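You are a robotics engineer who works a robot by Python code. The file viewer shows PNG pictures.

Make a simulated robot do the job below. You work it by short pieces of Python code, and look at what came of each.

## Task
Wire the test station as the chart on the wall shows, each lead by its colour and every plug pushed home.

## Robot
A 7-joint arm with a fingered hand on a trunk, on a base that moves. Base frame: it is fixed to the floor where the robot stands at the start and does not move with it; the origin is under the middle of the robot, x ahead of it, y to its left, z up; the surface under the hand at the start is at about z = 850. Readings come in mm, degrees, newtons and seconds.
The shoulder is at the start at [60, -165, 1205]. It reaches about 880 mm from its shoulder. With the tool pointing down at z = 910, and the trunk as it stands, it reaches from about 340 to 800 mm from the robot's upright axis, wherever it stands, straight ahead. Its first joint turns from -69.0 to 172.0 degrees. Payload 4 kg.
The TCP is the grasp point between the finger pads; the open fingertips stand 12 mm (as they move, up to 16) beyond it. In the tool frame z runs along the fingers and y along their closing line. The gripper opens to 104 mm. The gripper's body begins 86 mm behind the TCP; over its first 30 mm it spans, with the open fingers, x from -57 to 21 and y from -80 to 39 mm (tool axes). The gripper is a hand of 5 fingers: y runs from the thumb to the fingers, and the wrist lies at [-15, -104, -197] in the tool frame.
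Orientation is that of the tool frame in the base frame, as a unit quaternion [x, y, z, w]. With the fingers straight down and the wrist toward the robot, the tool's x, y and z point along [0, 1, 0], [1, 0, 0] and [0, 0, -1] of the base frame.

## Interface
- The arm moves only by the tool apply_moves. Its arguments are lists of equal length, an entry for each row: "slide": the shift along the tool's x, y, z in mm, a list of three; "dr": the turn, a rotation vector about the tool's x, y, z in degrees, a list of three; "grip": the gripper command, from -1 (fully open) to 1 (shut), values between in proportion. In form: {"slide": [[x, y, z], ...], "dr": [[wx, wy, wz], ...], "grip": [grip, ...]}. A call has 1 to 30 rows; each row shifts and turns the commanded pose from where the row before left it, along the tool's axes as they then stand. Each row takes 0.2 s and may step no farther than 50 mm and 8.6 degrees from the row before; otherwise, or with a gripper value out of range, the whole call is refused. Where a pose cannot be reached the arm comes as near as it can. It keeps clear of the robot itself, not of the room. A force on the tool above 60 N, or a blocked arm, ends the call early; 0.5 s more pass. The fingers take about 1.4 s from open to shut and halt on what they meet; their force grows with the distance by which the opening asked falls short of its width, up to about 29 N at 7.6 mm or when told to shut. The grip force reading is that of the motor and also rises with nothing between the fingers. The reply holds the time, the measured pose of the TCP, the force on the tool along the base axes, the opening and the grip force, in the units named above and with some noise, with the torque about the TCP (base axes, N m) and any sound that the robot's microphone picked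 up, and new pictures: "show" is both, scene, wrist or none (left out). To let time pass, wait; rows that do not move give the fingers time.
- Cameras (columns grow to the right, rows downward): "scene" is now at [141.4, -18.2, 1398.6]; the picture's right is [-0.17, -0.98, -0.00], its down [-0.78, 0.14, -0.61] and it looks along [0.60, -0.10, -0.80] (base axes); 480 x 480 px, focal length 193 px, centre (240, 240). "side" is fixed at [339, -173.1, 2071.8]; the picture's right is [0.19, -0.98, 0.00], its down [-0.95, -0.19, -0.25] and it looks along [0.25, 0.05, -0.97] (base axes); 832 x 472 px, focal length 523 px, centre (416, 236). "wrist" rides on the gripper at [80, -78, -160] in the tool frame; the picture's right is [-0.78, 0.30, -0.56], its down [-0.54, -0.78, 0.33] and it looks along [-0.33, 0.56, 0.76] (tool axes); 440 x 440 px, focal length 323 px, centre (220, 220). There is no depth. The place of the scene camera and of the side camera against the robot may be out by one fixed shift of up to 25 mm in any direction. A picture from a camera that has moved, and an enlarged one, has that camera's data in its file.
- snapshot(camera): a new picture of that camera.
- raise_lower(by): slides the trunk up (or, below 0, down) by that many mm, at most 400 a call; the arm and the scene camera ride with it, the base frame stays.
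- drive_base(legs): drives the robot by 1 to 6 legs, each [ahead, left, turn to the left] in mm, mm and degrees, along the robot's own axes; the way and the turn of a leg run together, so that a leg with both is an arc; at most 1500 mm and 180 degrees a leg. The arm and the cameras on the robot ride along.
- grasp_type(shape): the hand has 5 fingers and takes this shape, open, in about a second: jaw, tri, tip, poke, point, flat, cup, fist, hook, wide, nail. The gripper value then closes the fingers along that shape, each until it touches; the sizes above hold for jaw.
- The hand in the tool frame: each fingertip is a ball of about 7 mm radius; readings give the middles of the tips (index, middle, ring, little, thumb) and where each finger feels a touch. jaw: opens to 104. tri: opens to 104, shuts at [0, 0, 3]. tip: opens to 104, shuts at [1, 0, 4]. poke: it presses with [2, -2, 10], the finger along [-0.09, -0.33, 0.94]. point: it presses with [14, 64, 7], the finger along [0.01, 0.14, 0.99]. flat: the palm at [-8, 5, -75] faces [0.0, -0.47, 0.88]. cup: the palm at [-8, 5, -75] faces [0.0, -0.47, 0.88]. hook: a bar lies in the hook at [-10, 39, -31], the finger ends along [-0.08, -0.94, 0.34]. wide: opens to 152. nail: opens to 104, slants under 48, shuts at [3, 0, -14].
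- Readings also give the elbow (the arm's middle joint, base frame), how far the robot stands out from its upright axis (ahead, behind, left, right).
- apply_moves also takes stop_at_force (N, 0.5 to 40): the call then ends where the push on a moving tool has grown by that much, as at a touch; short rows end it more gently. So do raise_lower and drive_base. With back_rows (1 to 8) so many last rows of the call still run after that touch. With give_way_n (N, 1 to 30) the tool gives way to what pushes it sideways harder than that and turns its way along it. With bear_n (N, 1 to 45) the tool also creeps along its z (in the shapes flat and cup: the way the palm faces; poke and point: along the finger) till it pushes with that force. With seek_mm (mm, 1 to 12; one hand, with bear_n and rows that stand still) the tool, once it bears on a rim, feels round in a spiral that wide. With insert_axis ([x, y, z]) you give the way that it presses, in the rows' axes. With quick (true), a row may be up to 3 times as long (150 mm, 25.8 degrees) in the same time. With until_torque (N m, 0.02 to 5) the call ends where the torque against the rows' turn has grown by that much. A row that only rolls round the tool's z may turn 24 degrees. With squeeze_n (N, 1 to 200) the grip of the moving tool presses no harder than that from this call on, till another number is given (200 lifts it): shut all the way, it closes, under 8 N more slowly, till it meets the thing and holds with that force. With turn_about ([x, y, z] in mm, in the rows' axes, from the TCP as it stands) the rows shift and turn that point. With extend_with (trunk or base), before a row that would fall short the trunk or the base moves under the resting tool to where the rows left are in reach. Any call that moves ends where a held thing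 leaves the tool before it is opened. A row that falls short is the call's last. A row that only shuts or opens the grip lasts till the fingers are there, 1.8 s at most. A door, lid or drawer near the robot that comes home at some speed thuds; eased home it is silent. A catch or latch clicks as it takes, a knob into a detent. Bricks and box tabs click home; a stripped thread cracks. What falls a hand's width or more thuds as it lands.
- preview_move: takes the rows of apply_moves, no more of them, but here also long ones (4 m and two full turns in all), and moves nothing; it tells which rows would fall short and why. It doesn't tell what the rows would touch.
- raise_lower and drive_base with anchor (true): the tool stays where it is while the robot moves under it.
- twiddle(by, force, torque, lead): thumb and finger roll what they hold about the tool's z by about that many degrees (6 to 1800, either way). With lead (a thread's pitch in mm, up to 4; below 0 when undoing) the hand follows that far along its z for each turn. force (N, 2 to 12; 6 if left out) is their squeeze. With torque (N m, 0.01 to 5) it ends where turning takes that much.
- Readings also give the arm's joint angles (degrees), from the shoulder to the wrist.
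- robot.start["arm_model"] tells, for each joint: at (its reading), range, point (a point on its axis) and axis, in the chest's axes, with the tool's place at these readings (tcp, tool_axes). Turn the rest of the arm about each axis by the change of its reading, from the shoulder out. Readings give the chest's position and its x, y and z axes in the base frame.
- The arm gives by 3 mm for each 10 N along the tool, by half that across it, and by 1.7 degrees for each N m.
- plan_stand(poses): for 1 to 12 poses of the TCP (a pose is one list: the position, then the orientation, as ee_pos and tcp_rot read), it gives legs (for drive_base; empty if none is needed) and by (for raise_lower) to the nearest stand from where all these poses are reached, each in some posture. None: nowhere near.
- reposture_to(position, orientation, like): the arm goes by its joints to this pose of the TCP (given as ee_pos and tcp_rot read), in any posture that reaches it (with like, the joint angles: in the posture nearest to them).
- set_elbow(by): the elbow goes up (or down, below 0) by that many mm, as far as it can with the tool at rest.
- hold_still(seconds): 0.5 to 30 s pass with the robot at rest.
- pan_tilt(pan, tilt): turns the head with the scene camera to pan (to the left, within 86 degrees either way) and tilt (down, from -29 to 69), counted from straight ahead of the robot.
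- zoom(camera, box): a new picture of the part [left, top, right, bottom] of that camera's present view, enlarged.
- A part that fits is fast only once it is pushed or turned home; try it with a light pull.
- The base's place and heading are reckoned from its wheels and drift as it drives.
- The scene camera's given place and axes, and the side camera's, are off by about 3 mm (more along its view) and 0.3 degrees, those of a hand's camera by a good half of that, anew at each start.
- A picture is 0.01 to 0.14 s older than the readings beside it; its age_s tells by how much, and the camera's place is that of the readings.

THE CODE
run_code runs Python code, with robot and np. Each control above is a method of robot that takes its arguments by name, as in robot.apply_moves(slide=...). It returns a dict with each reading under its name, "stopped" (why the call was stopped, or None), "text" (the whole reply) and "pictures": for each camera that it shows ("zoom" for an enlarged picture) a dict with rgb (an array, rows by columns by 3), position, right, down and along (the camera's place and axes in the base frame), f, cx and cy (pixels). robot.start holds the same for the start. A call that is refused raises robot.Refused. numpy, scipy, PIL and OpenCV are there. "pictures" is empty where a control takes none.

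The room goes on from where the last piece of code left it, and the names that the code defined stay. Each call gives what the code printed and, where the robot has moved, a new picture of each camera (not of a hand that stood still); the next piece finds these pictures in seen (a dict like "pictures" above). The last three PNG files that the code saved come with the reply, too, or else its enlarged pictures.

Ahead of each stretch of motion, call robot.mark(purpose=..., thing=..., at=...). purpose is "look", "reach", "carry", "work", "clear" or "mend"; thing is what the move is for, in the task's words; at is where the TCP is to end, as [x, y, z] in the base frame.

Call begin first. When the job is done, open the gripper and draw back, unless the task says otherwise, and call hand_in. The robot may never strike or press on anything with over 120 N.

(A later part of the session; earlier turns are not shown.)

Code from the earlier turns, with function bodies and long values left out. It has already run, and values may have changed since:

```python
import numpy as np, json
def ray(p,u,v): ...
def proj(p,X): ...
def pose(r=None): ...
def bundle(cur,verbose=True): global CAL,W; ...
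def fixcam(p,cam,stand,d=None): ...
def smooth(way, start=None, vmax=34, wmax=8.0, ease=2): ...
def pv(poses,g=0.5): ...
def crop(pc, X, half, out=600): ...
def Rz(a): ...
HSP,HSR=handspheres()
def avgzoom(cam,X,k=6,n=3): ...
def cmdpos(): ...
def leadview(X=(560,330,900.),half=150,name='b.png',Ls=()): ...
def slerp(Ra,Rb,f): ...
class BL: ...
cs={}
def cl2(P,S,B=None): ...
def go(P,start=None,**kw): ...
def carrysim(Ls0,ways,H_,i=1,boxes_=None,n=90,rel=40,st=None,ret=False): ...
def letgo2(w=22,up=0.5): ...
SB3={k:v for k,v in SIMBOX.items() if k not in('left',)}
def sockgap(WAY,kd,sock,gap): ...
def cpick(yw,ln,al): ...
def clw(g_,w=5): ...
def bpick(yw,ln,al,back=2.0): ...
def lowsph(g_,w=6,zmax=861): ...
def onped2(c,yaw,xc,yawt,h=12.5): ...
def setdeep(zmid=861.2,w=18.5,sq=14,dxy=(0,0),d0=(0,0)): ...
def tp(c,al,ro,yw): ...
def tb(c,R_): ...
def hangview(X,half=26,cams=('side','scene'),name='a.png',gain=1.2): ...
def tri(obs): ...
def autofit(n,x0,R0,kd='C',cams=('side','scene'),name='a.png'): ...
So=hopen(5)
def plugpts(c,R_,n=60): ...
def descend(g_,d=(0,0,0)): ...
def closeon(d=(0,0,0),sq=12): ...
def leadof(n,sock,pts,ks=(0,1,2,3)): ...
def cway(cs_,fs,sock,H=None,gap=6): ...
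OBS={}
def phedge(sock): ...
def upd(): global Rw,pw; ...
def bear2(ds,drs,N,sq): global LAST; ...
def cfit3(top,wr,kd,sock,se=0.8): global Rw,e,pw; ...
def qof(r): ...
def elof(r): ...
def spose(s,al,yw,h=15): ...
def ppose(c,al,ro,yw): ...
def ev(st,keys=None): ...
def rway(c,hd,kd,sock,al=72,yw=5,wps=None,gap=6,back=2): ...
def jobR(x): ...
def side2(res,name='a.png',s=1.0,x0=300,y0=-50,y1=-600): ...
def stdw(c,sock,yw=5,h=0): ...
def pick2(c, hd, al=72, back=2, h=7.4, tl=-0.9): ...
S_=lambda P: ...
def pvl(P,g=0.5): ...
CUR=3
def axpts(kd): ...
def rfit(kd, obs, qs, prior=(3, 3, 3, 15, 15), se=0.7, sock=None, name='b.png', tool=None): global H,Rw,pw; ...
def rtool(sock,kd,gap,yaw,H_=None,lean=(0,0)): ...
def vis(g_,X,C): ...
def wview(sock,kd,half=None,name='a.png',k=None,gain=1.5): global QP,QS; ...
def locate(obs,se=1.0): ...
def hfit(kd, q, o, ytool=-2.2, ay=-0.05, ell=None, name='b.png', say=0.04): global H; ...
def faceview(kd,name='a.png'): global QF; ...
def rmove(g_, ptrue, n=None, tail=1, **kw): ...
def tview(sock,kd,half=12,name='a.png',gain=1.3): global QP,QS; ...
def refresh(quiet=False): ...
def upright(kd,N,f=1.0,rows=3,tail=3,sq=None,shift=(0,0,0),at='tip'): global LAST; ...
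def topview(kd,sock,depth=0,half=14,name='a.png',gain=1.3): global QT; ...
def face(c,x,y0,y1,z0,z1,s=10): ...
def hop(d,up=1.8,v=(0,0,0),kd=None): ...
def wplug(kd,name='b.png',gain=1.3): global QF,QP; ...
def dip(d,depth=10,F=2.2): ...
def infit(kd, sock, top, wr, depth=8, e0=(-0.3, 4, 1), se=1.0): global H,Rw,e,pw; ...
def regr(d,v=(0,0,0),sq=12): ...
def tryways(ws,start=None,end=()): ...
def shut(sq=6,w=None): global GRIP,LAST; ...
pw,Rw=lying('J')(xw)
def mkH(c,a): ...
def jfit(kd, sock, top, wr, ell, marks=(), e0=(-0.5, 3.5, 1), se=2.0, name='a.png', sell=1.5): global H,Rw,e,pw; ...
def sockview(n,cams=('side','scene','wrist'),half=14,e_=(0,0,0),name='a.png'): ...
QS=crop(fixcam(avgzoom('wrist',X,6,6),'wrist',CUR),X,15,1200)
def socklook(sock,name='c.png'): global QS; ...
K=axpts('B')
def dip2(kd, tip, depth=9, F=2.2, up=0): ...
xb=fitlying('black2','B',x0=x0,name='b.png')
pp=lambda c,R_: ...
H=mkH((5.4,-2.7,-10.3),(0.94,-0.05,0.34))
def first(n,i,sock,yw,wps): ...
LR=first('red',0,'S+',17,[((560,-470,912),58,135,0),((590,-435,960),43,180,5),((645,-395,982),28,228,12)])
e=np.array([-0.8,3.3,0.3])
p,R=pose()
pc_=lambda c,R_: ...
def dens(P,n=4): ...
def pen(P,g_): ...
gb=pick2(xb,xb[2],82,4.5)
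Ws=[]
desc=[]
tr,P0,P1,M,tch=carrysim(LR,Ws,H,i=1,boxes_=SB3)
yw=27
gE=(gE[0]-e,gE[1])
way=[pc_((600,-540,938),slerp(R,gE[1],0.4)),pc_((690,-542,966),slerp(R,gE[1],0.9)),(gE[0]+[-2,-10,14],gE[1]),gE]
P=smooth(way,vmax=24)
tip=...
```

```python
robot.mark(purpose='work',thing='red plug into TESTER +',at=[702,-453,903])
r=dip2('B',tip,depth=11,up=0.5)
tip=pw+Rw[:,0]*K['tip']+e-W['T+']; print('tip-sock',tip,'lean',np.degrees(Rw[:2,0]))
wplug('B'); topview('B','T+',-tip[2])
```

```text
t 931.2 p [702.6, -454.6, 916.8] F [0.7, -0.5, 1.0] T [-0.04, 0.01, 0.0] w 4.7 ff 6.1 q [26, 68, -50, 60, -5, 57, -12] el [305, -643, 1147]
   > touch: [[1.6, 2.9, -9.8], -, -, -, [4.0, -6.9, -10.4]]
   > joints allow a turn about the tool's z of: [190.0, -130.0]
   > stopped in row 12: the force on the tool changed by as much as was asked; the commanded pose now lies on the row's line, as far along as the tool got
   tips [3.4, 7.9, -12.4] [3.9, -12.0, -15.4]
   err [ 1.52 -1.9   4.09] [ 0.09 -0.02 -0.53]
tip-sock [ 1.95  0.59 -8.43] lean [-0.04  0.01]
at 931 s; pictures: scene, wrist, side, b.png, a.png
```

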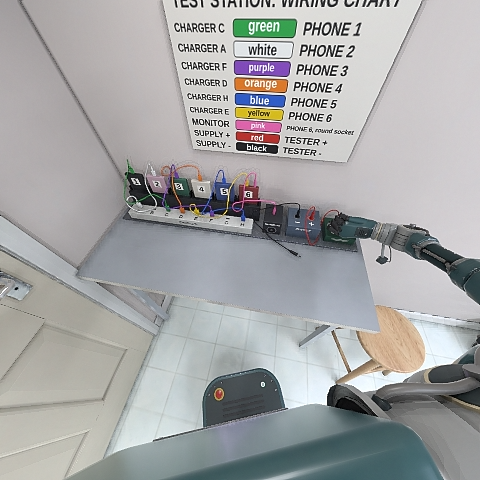

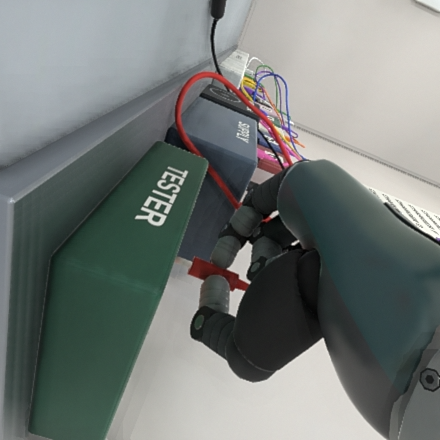

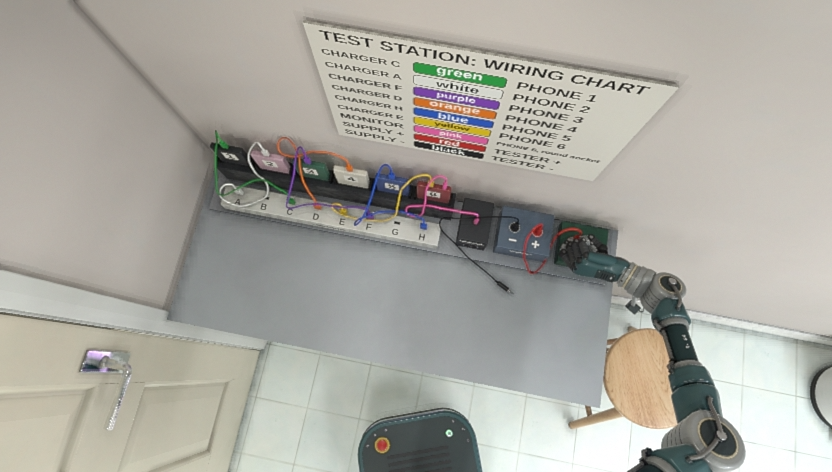

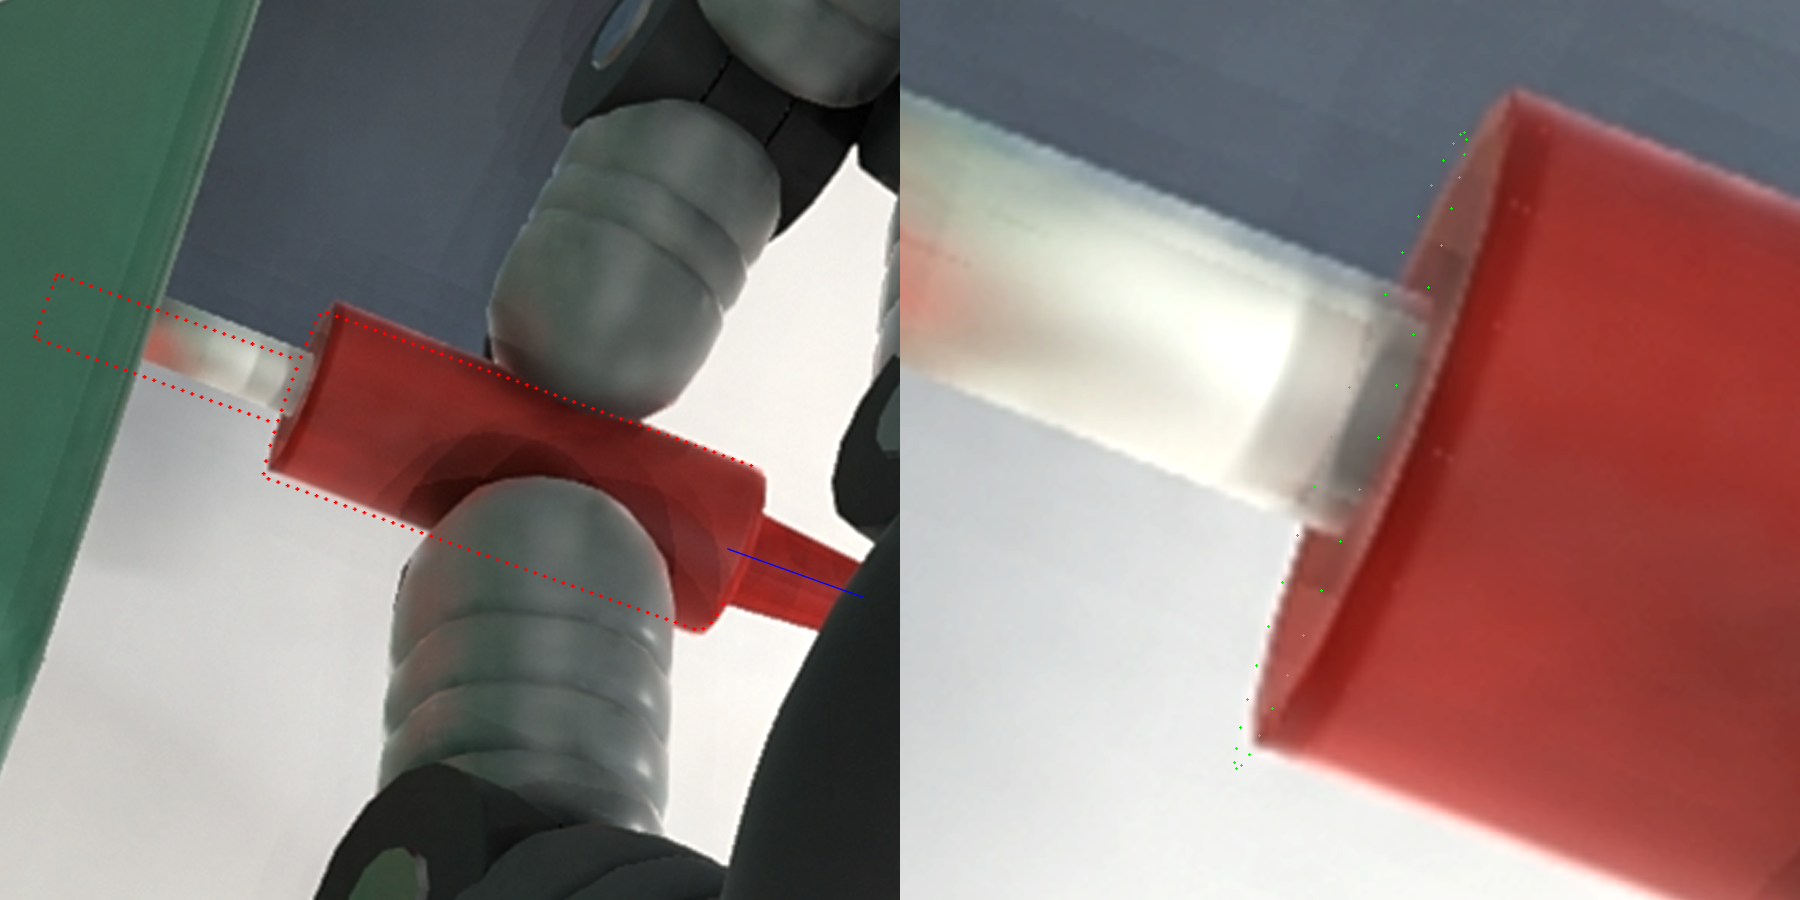

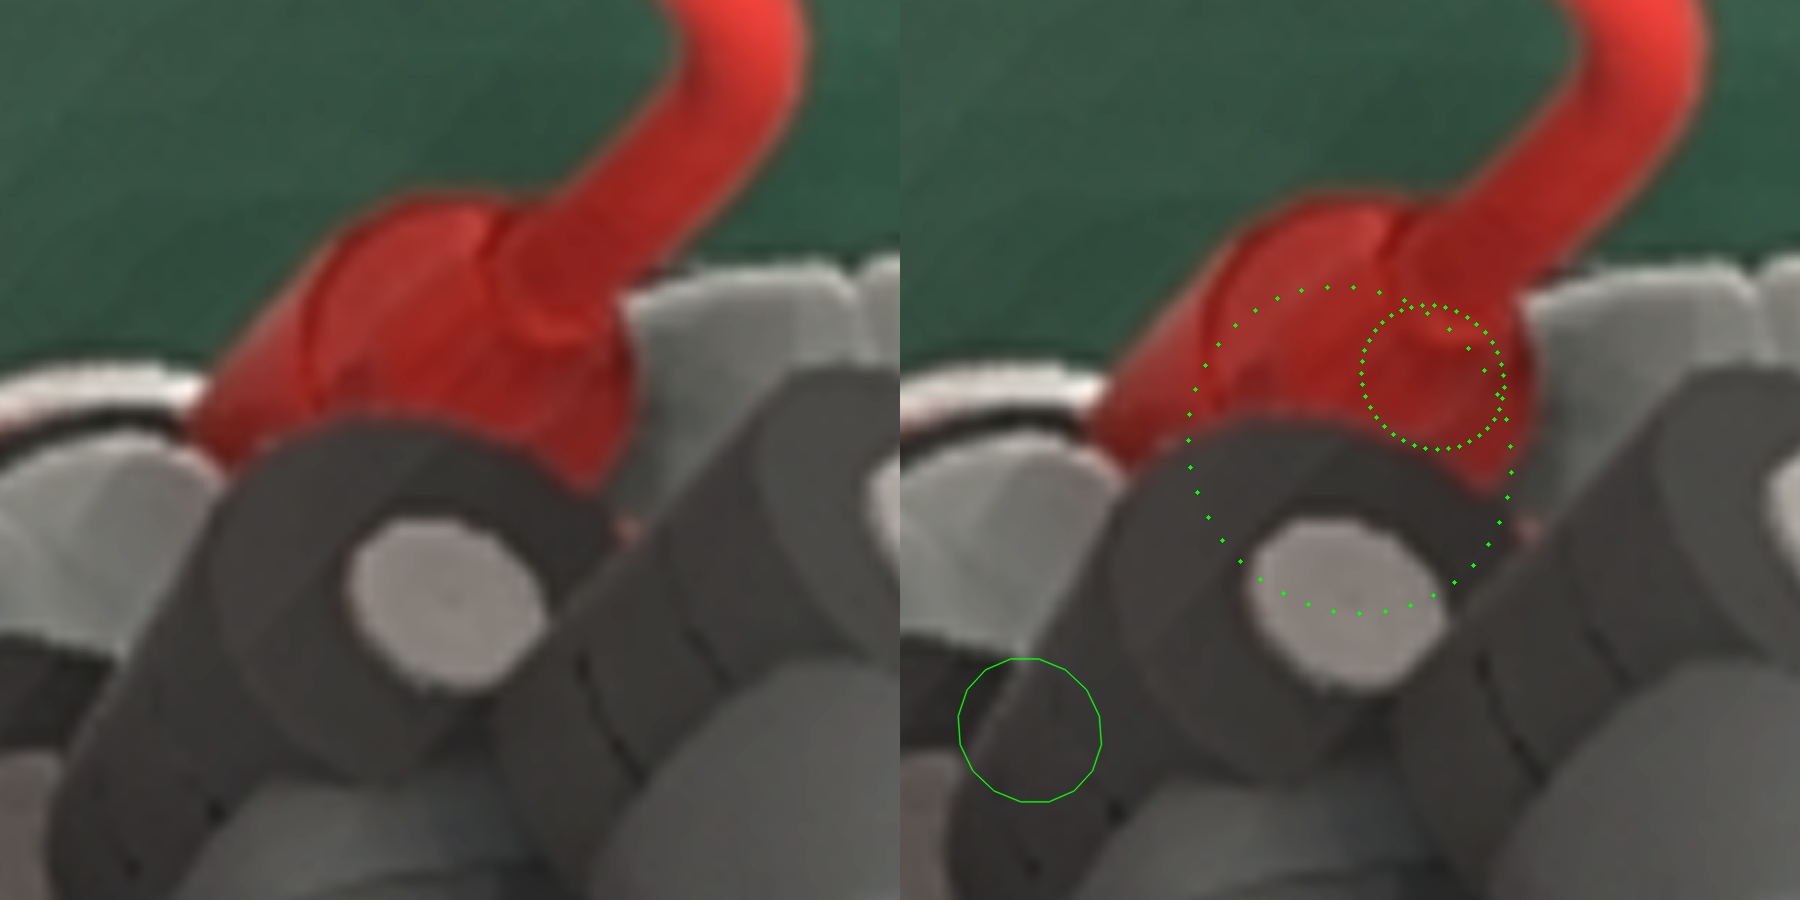

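```python
p0=pose()[0]
r=bear2([(-0.8,-0.1,0),(-0.7,-0.1,0)]+[(0,0,0)]*4,[(0,0,0)]*6,7,15); refresh(); upd(); print(pose()[0]-p0)
tip=pw+Rw[:,0]*K['tip']+e-W['T+']; print('tip-sock',tip)
wplug('B'); topview('B','T+',-tip[2]-2.5)
```

```text
t 932.8 p [700.9, -454.5, 910.4] F [0.2, 0.1, 4.9] T [-0.01, 0.03, -0.02] w 3.9 ff 14.9 q [25, 67, -50, 59, -4, 57, -13] el [304, -641, 1145]
   > mean force: [0.71, -0.79, 3.23]
   > touch: [[4.5, 4.0, -9.6], -, -, -, [5.0, -6.9, -8.4]]
   > joints allow a turn about the tool's z of: [190.0, -130.0]
   tips [5.1, 8.2, -13.5] [2.2, -11.6, -14.8]
went 4.199056711301068
pose moved [-0.2  2.6 -0.2] [ 0.16 -0.05  0.01]
[-2.47  0.28 -4.43]
tip-sock [ -0.35   0.98 -12.93]
at 933 s; pictures: scene, wrist, side, b.png, a.png
```

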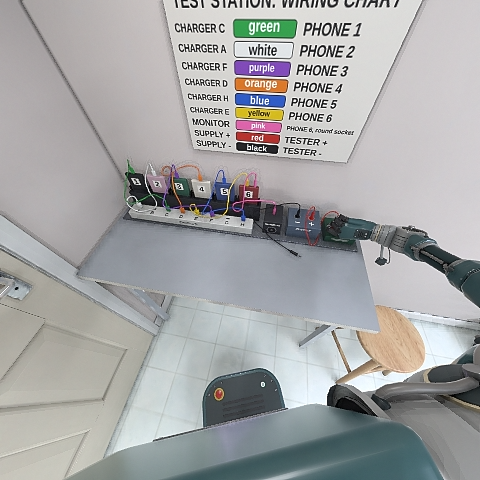

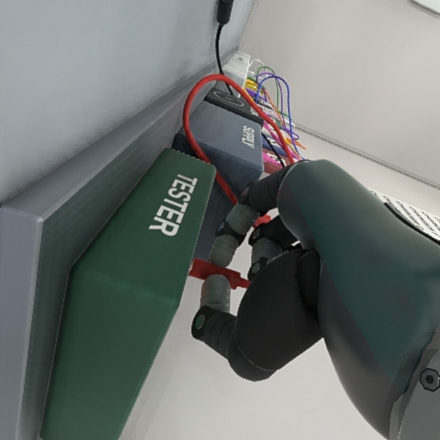

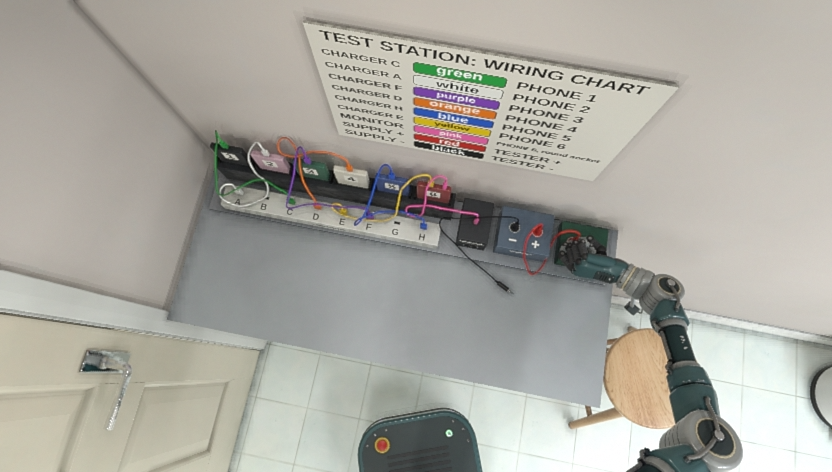

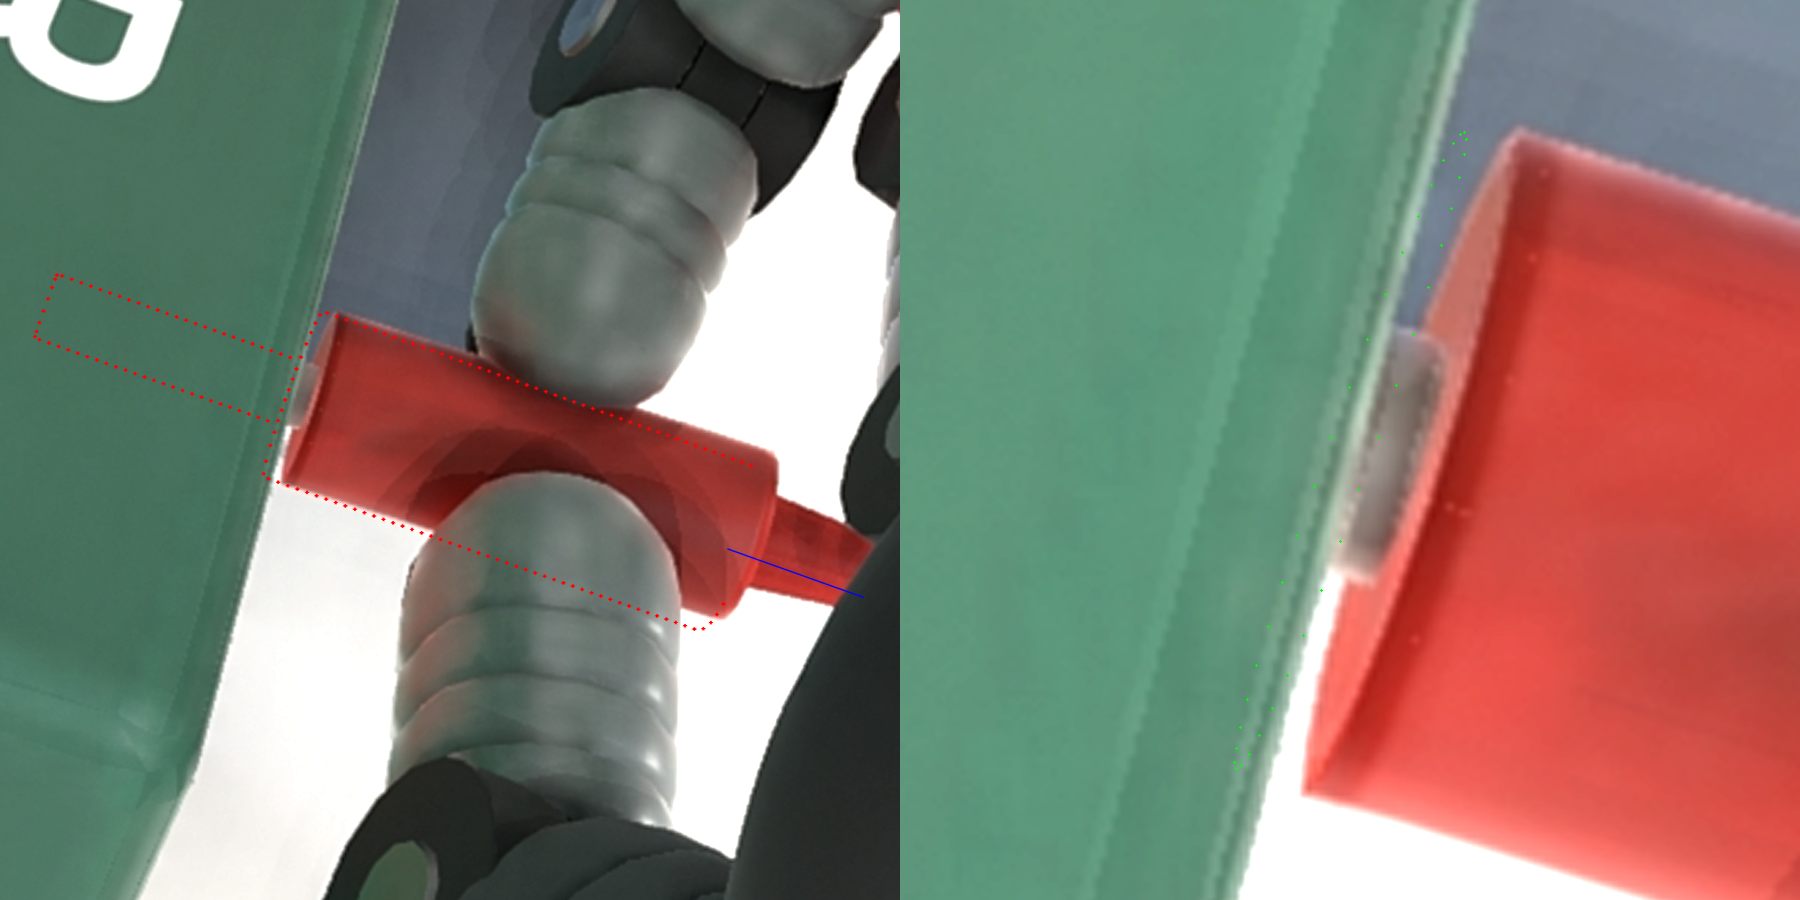

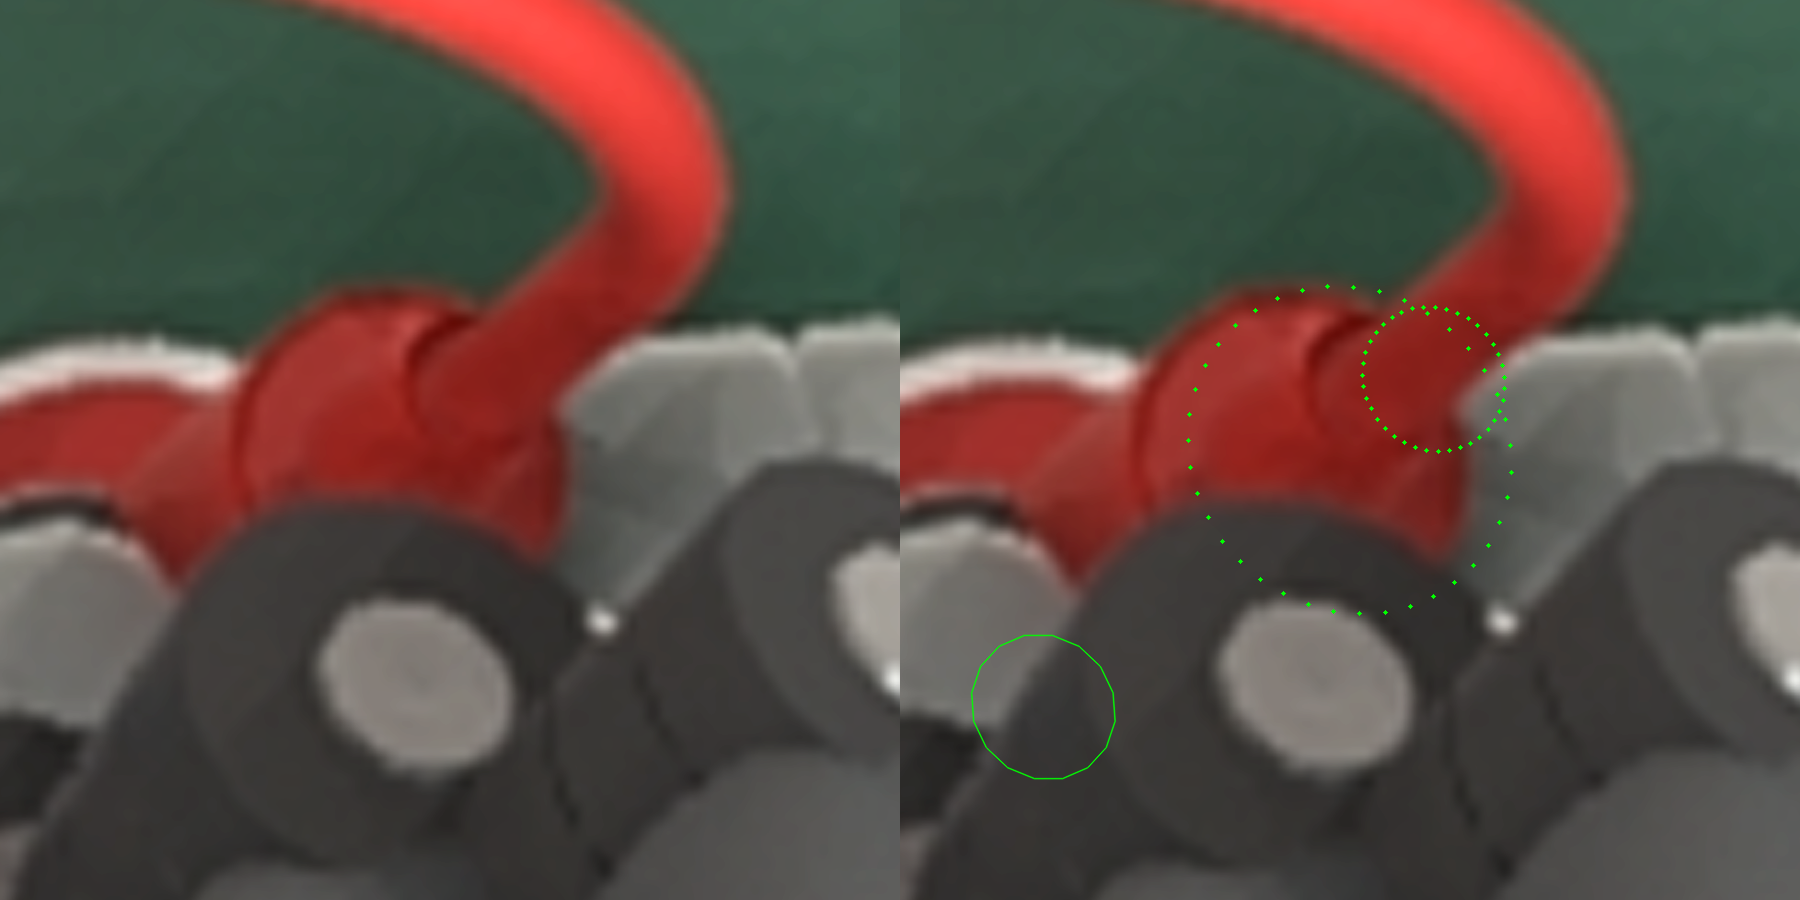

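```python
p0=pose()[0]
r=bear2([(0.1,-0.4,0),(0.05,-0.3,0)]+[(0,0,0)]*7,[(0,0,0)]*9,15,22); refresh(); upd(); print(pose()[0]-p0)
tip=pw+Rw[:,0]*K['tip']+e-W['T+']; print('tip-sock',tip)
wplug('B'); topview('B','T+',16.3)
```

```text
t 934.7 p [701.4, -454.0, 902.1] F [-0.3, 0.4, 14.7] T [-0.09, 0.1, 0.0] w 2.7 ff 21.4 q [26, 65, -50, 56, -5, 59, -14] el [310, -637, 1136]
   > mean force: [0.27, -0.89, 10.47]
   > touch: [[1.0, 2.9, -8.8], -, -, -, [2.3, -6.7, -10.2]]
   > joints allow a turn about the tool's z of: [190.0, -130.0]
   > heard: snap
   tips [4.7, 8.2, -12.9] [1.7, -10.5, -15.0]
went 8.065680477069577
pose moved [-0.5  0.3  0.6] [ 0.02  0.01 -0.07]
[ 0.24 -1.76 -7.5 ]
tip-sock [ -0.01  -0.72 -20.48]
at 935 s; pictures: scene, wrist, side, b.png, a.png
```

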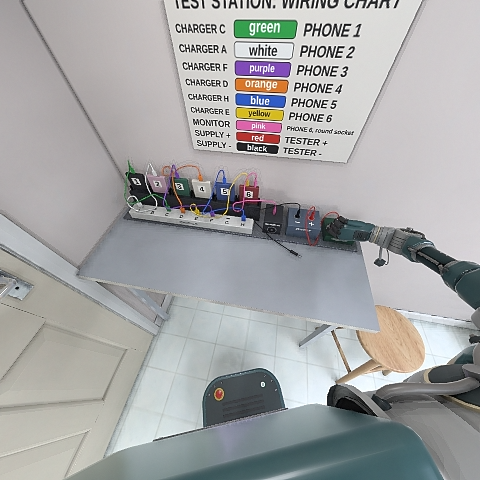

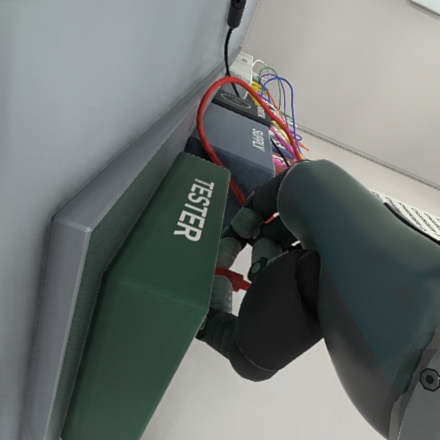

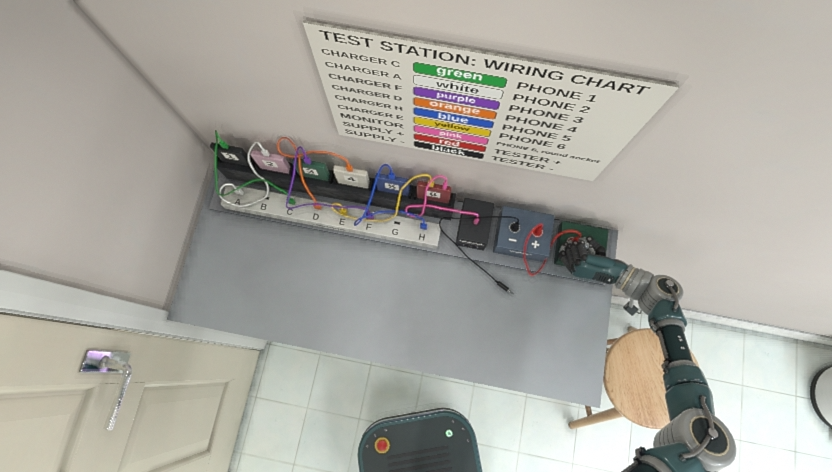

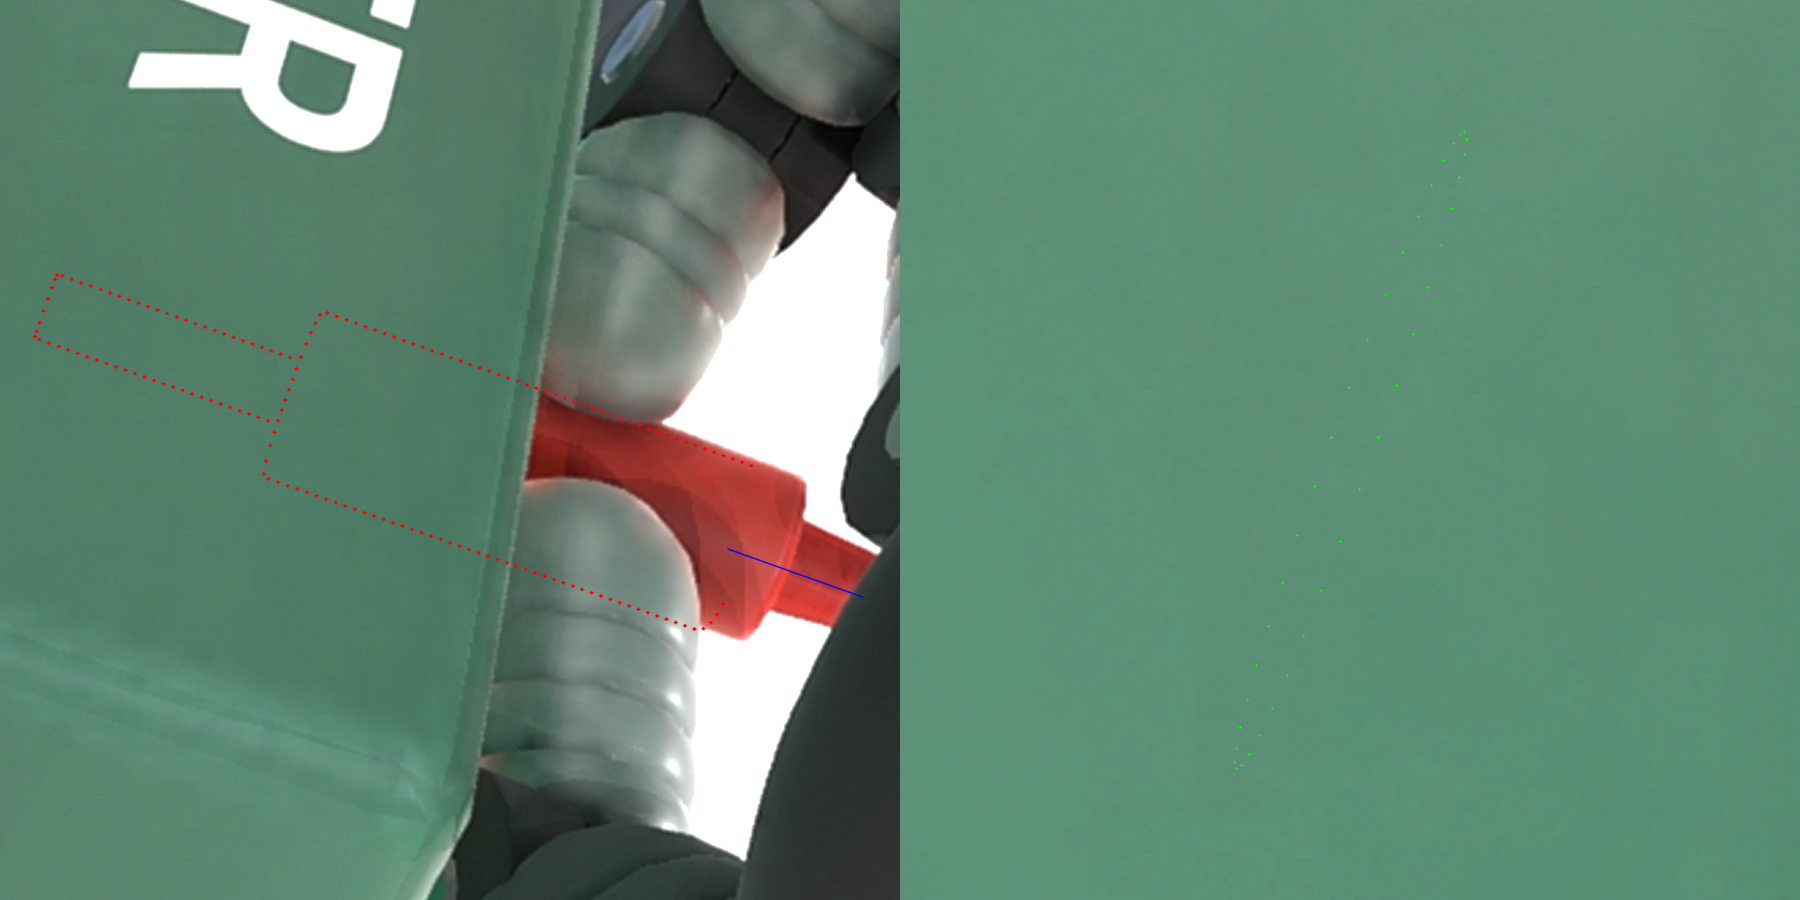

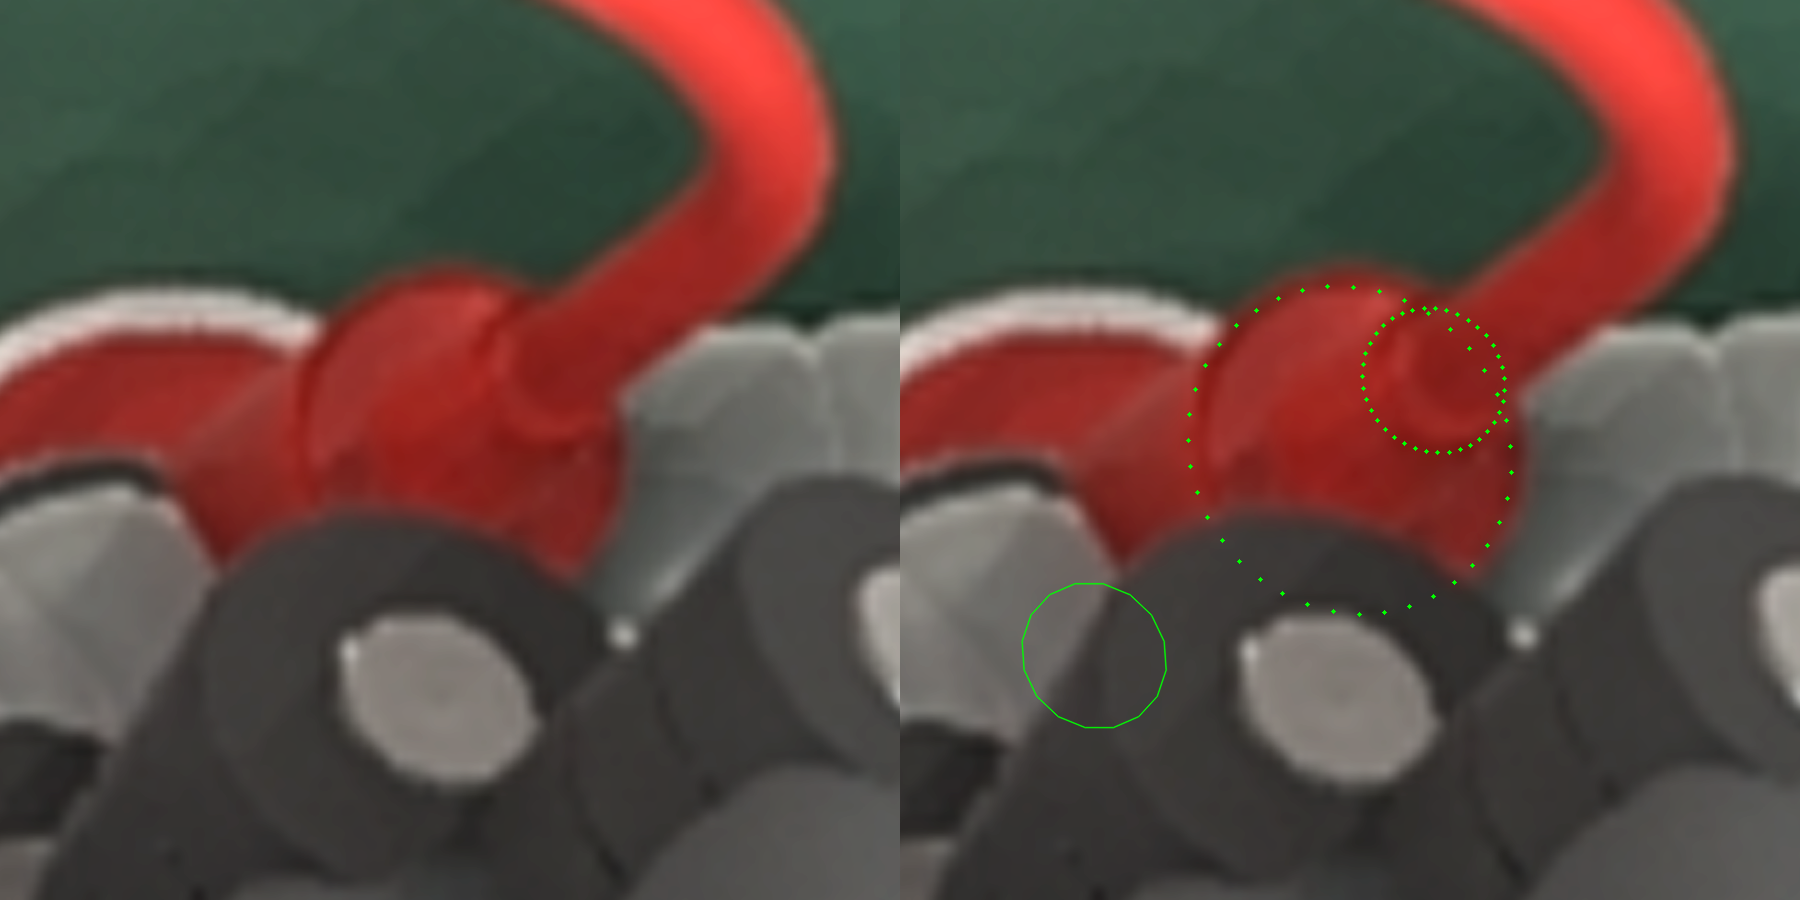

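```python
robot.mark(purpose='clear',thing='red plug in TESTER +',at=[668,-472,922])
r=letgo2(21,up=2.0); refresh()
leadview((650,-300,920),170)
```

```text
unloaded [0.0, -0.6, 3.7]
t 937.1 p [701.6, -453.2, 902.2] F [0.1, -0.2, -0.5] T [-0.02, 0.04, -0.02] w 20.9 ff 0.0 q [25, 66, -50, 58, -5, 58, -13] el [309, -636, 1138]
   > mean force: [-0.03, -0.24, 0.97]
   > joints allow a turn about the tool's z of: [190.0, -130.0]
   tips [2.9, 17.4, -12.7] [3.0, -19.1, -14.9]
pose moved [-1.6  0.6 -0.1] [-0.02 -0.03 -0.06]
at 937 s; pictures: scene, wrist, side, b.png
```

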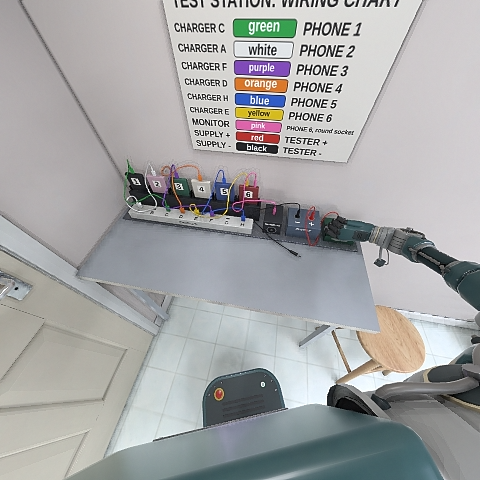

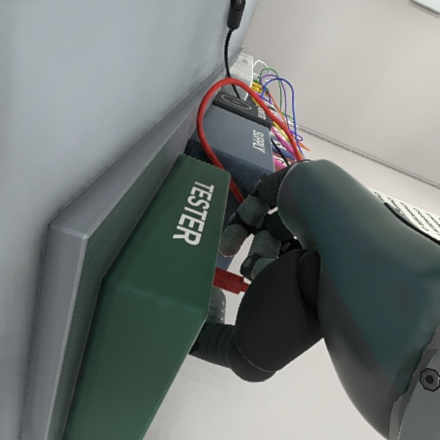

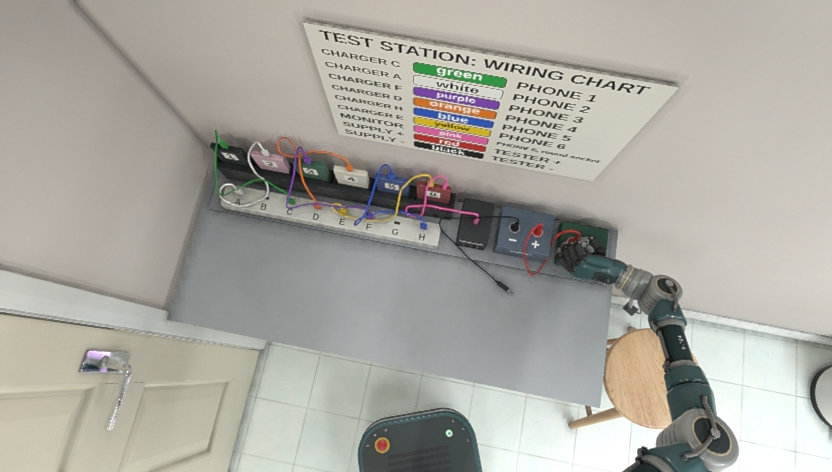

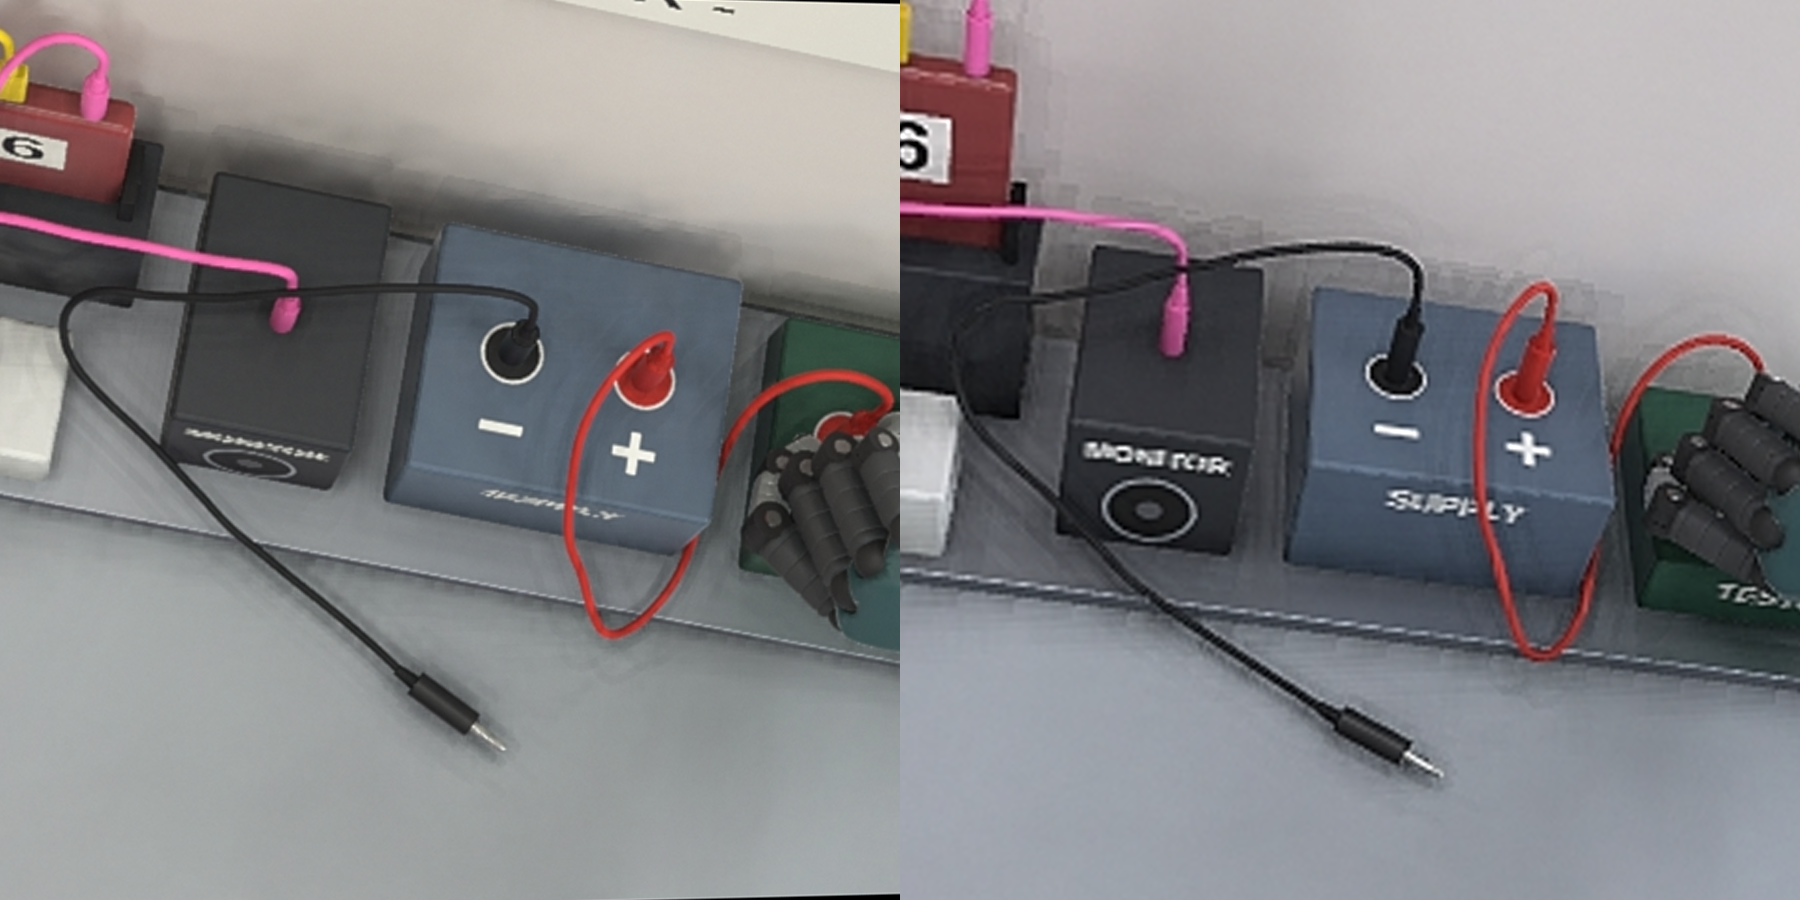

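```python
def trace(pa,pb):
    qa,qb=cs['sideq'],cs['sceneq']; B_=dens(np.c_[np.array(pb,float),np.zeros(len(pb))],12)[:,:2]; out=[]; j0=0
    for i_,(u,v) in enumerate(pa):
        o,d=ray(qa,u,v); zs=np.arange(852,1040,1.0); X=o+np.outer((zs-o[2])/d[2],d); uv=proj(qb,X); D=np.linalg.norm(uv[:,None]-B_[None],axis=2)+np.abs(np.arange(len(B_))-i_*12)[None]*0.5; a,b=np.unravel_index(D.argmin(),D.shape); out.append(X[a])
    return np.array(out)
RED=trace([(663,350),(668,335),(630,360),(590,420),(570,520),(585,585),(613,634),(655,605),(685,560),(728,440),(765,392),(820,377),(885,395)],[(650,320),(640,287),(605,315),(585,370),(583,500),(605,590),(640,657),(675,625),(688,580),(718,440),(750,375),(810,340),(858,365)])
BLK=trace([(532,315),(500,292),(420,288),(285,293),(170,298),(95,292),(65,335),(100,395),(170,460),(260,550),(400,672)],[(517,300),(495,255),(420,247),(285,268),(170,295),(100,303),(55,345),(90,440),(165,510),(255,605),(425,712)])
print(RED.round()); print(BLK.round())
OBS['red']=dens(np.r_[[[692.6,-369.7,925]],RED,[[693,-458,925],[693,-458,895]]],5); OBS['blk']=dens(np.r_[[[692.3,-317.7,925]],BLK[:7]],5)
for al in (74,78,82,86):
    gb=pick2(xb,xb[2],al,4.5); print(al,(gb[0]+gb[1]@[-15,-104,-197]).round(),cl2([gb],So,SB3))
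```

```text
[[ 690. -366.  968.]
 [ 698. -368.  962.]
 [ 681. -353.  978.]
 [ 665. -347.  946.]
 [ 627. -346.  939.]
 [ 613. -362.  903.]
 [ 602. -380.  877.]
 [ 619. -397.  866.]
 [ 636. -404.  879.]
 [ 676. -406.  919.]
 [ 696. -416.  925.]
 [ 696. -430.  954.]
 [ 696. -456.  951.]]
[[ 696. -317.  961.]
 [ 696. -302.  979.]
 [ 691. -272.  981.]
 [ 683. -225.  968.]
 [ 677. -185.  952.]
 [ 679. -158.  934.]
 [ 660. -150.  937.]
 [ 652. -167.  894.]
 [ 635. -198.  882.]
 [ 613. -240.  854.]
 [ 576. -303.  855.]]
74 [ 693. -304. 1027.] {'table': (-0.6, 0, [3, -19, -14]), 'wall': (7.4, 0, [-15, -104, -197]), 'board': (-1.4, 0, [2, -44, -18]), 'mon': (11.3, 0, [-32, -25, -115]), 'sup': (2.9, 0, [-15, -35, -110]), 'blk': (-12.6, 0, [-15, -104, -197]), 'red': (9.4, 0, [-15, -104, -197])}
78 [ 687. -315. 1031.] {'table': (-0.7, 0, [3, -19, -14]), 'wall': (12.6, 0, [-15, -104, -197]), 'board': (-1.3, 0, [2, -44, -18]), 'sup': (6.8, 0, [-15, -35, -110]), 'blk': (-6.2, 0, [-15, -104, -197]), 'red': (5.0, 0, [-15, -104, -197])}
82 [ 682. -326. 1034.] {'table': (-0.7, 0, [3, -19, -14]), 'board': (-1.2, 0, [2, -44, -18]), 'sup': (10.5, 0, [-15, -35, -110]), 'blk': (1.6, 0, [-15, -104, -197]), 'red': (2.0, 0, [-15, -104, -197])}
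86 [ 676. -337. 1037.] {'table': (-0.7, 0, [3, -19, -14]), 'board': (-1.0, 0, [2, -44, -18]), 'sup': (13.9, 0, [-15, -35, -110]), 'blk': (10.1, 0, [-15, -104, -197]), 'red': (0.6, 0, [-15, -104, -197])}
at 937 s; pictures: none, as the robot has not moved
```

```python
p,R=pose(); g=pick2(xb-[-0.5,2.8,0],xb[2],82,4.0); print(g[0])
ws=[[(p-R[:,2]*45+[0,0,6],R),pp((590,-470,950),slerp(R,g[1],0.2)),pp((545,-390,945),slerp(R,g[1],0.65)),(g[0]+[-8,-6,50],g[1]),(g[0]+[0,0,26],g[1])]]
tryways(ws,end=[g])
LB=first('black',0,'S-',6,[((556,-258,912),58,135,0),((570,-305,960),43,180,0),((635,-322,982),28,228,3)])
Hh=mkH((5.0,-2.7,-10.5),(np.sin(np.radians(82)),-0.05,np.cos(np.radians(82)))); pc_=lambda c,R_:(np.array(c,float)-R_@Hh[0],R_)
SB4=dict(SB3); SB4['pinkplug']=(np.array([680.5,-233,925.]),np.array([690,-224,990.])); SB4['redplug']=(np.array([687.5,-375,920.]),np.array([698,-364.5,975.])); SB4['redplug2']=(np.array([687.5,-463,890.]),np.array([698,-452.5,945.]))
Ws=[]; desc=[]; st=(g[0]+[0,0,25],g[1])
for yw,w0,w1,w2 in ((22,(545,-335,930),(560,-430,975),(640,-510,970)),(22,(530,-320,950),(530,-400,1010),(630,-510,990)),(22,(520,-340,900),(530,-440,930),(630,-520,950)),(22,(555,-330,960),(580,-420,1030),(660,-505,1000))):
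    t=rtool('T-','B',4.5,yw,Hh); t2=rtool('T-','B',-16,yw,Hh)
    Ws.append([pc_(w0,slerp(g[1],t[1],0.1)),pc_(w1,slerp(g[1],t[1],0.5)),pc_(w2,slerp(g[1],t[1],0.9)),(t[0]+[-8,-4,14],t[1]),t,t2]); desc.append((yw,w0,w1,w2))
print(cl2([rtool('T-','B',-21,22,Hh)],So,SB3),cl2([rtool('T-','B',-21,30,Hh)],So,SB3))
tr,P0,P1,M,tch=carrysim(LB,Ws,Hh,i=1,boxes_=SB4,st=st)
PA=smooth(ws[0])
for k in range(len(Ws)):
    P=smooth(Ws[k][:-1],start=st,vmax=26); print(desc[k],len(P),cl2(P[2:],HSP,SB3),pv(PA+P+[Ws[k][-1]],1)[:60])
side2([(np.array([np.r_[xb[:2],855]]),np.array([Rz(xb[2])]),P1[k],tr[k],tch[k],dict(n='black',i=1,sock='T-')) for k in range(len(Ws))],s=0.95,y0=-120)
```

```text
[ 567.6  -319.7   843.01]
0 16 {'red': (3.5, 13, [4, -45, -50])} every row is in reach
{'tes': (2.1, 0, [2, -32, -16])} {'tes': (2.1, 0, [2, -32, -16])}
(22, (545, -335, 930), (560, -430, 975), (640, -510, 970)) 17 {} every row is in reach
(22, (530, -320, 950), (530, -400, 1010), (630, -510, 990)) 20 {} every row is in reach
(22, (520, -340, 900), (530, -440, 930), (630, -520, 950)) 18 {} every row is in reach
(22, (555, -330, 960), (580, -420, 1030), (660, -505, 1000)) 19 {} every row is in reach
black 1 T- [([566, -322, 855], [-116, 0])] [0. 0. 0. 0.]
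black 1 T- [([566, -322, 855], [-116, 0])] [0. 0. 0. 0.]
black 1 T- [([566, -322, 855], [-116, 0])] [0. 0. 0. 0.]
black 1 T- [([566, -322, 855], [-116, 0])] [0. 0. 0. 0.]
at 937 s; pictures: scene, wrist, side, a.png
```

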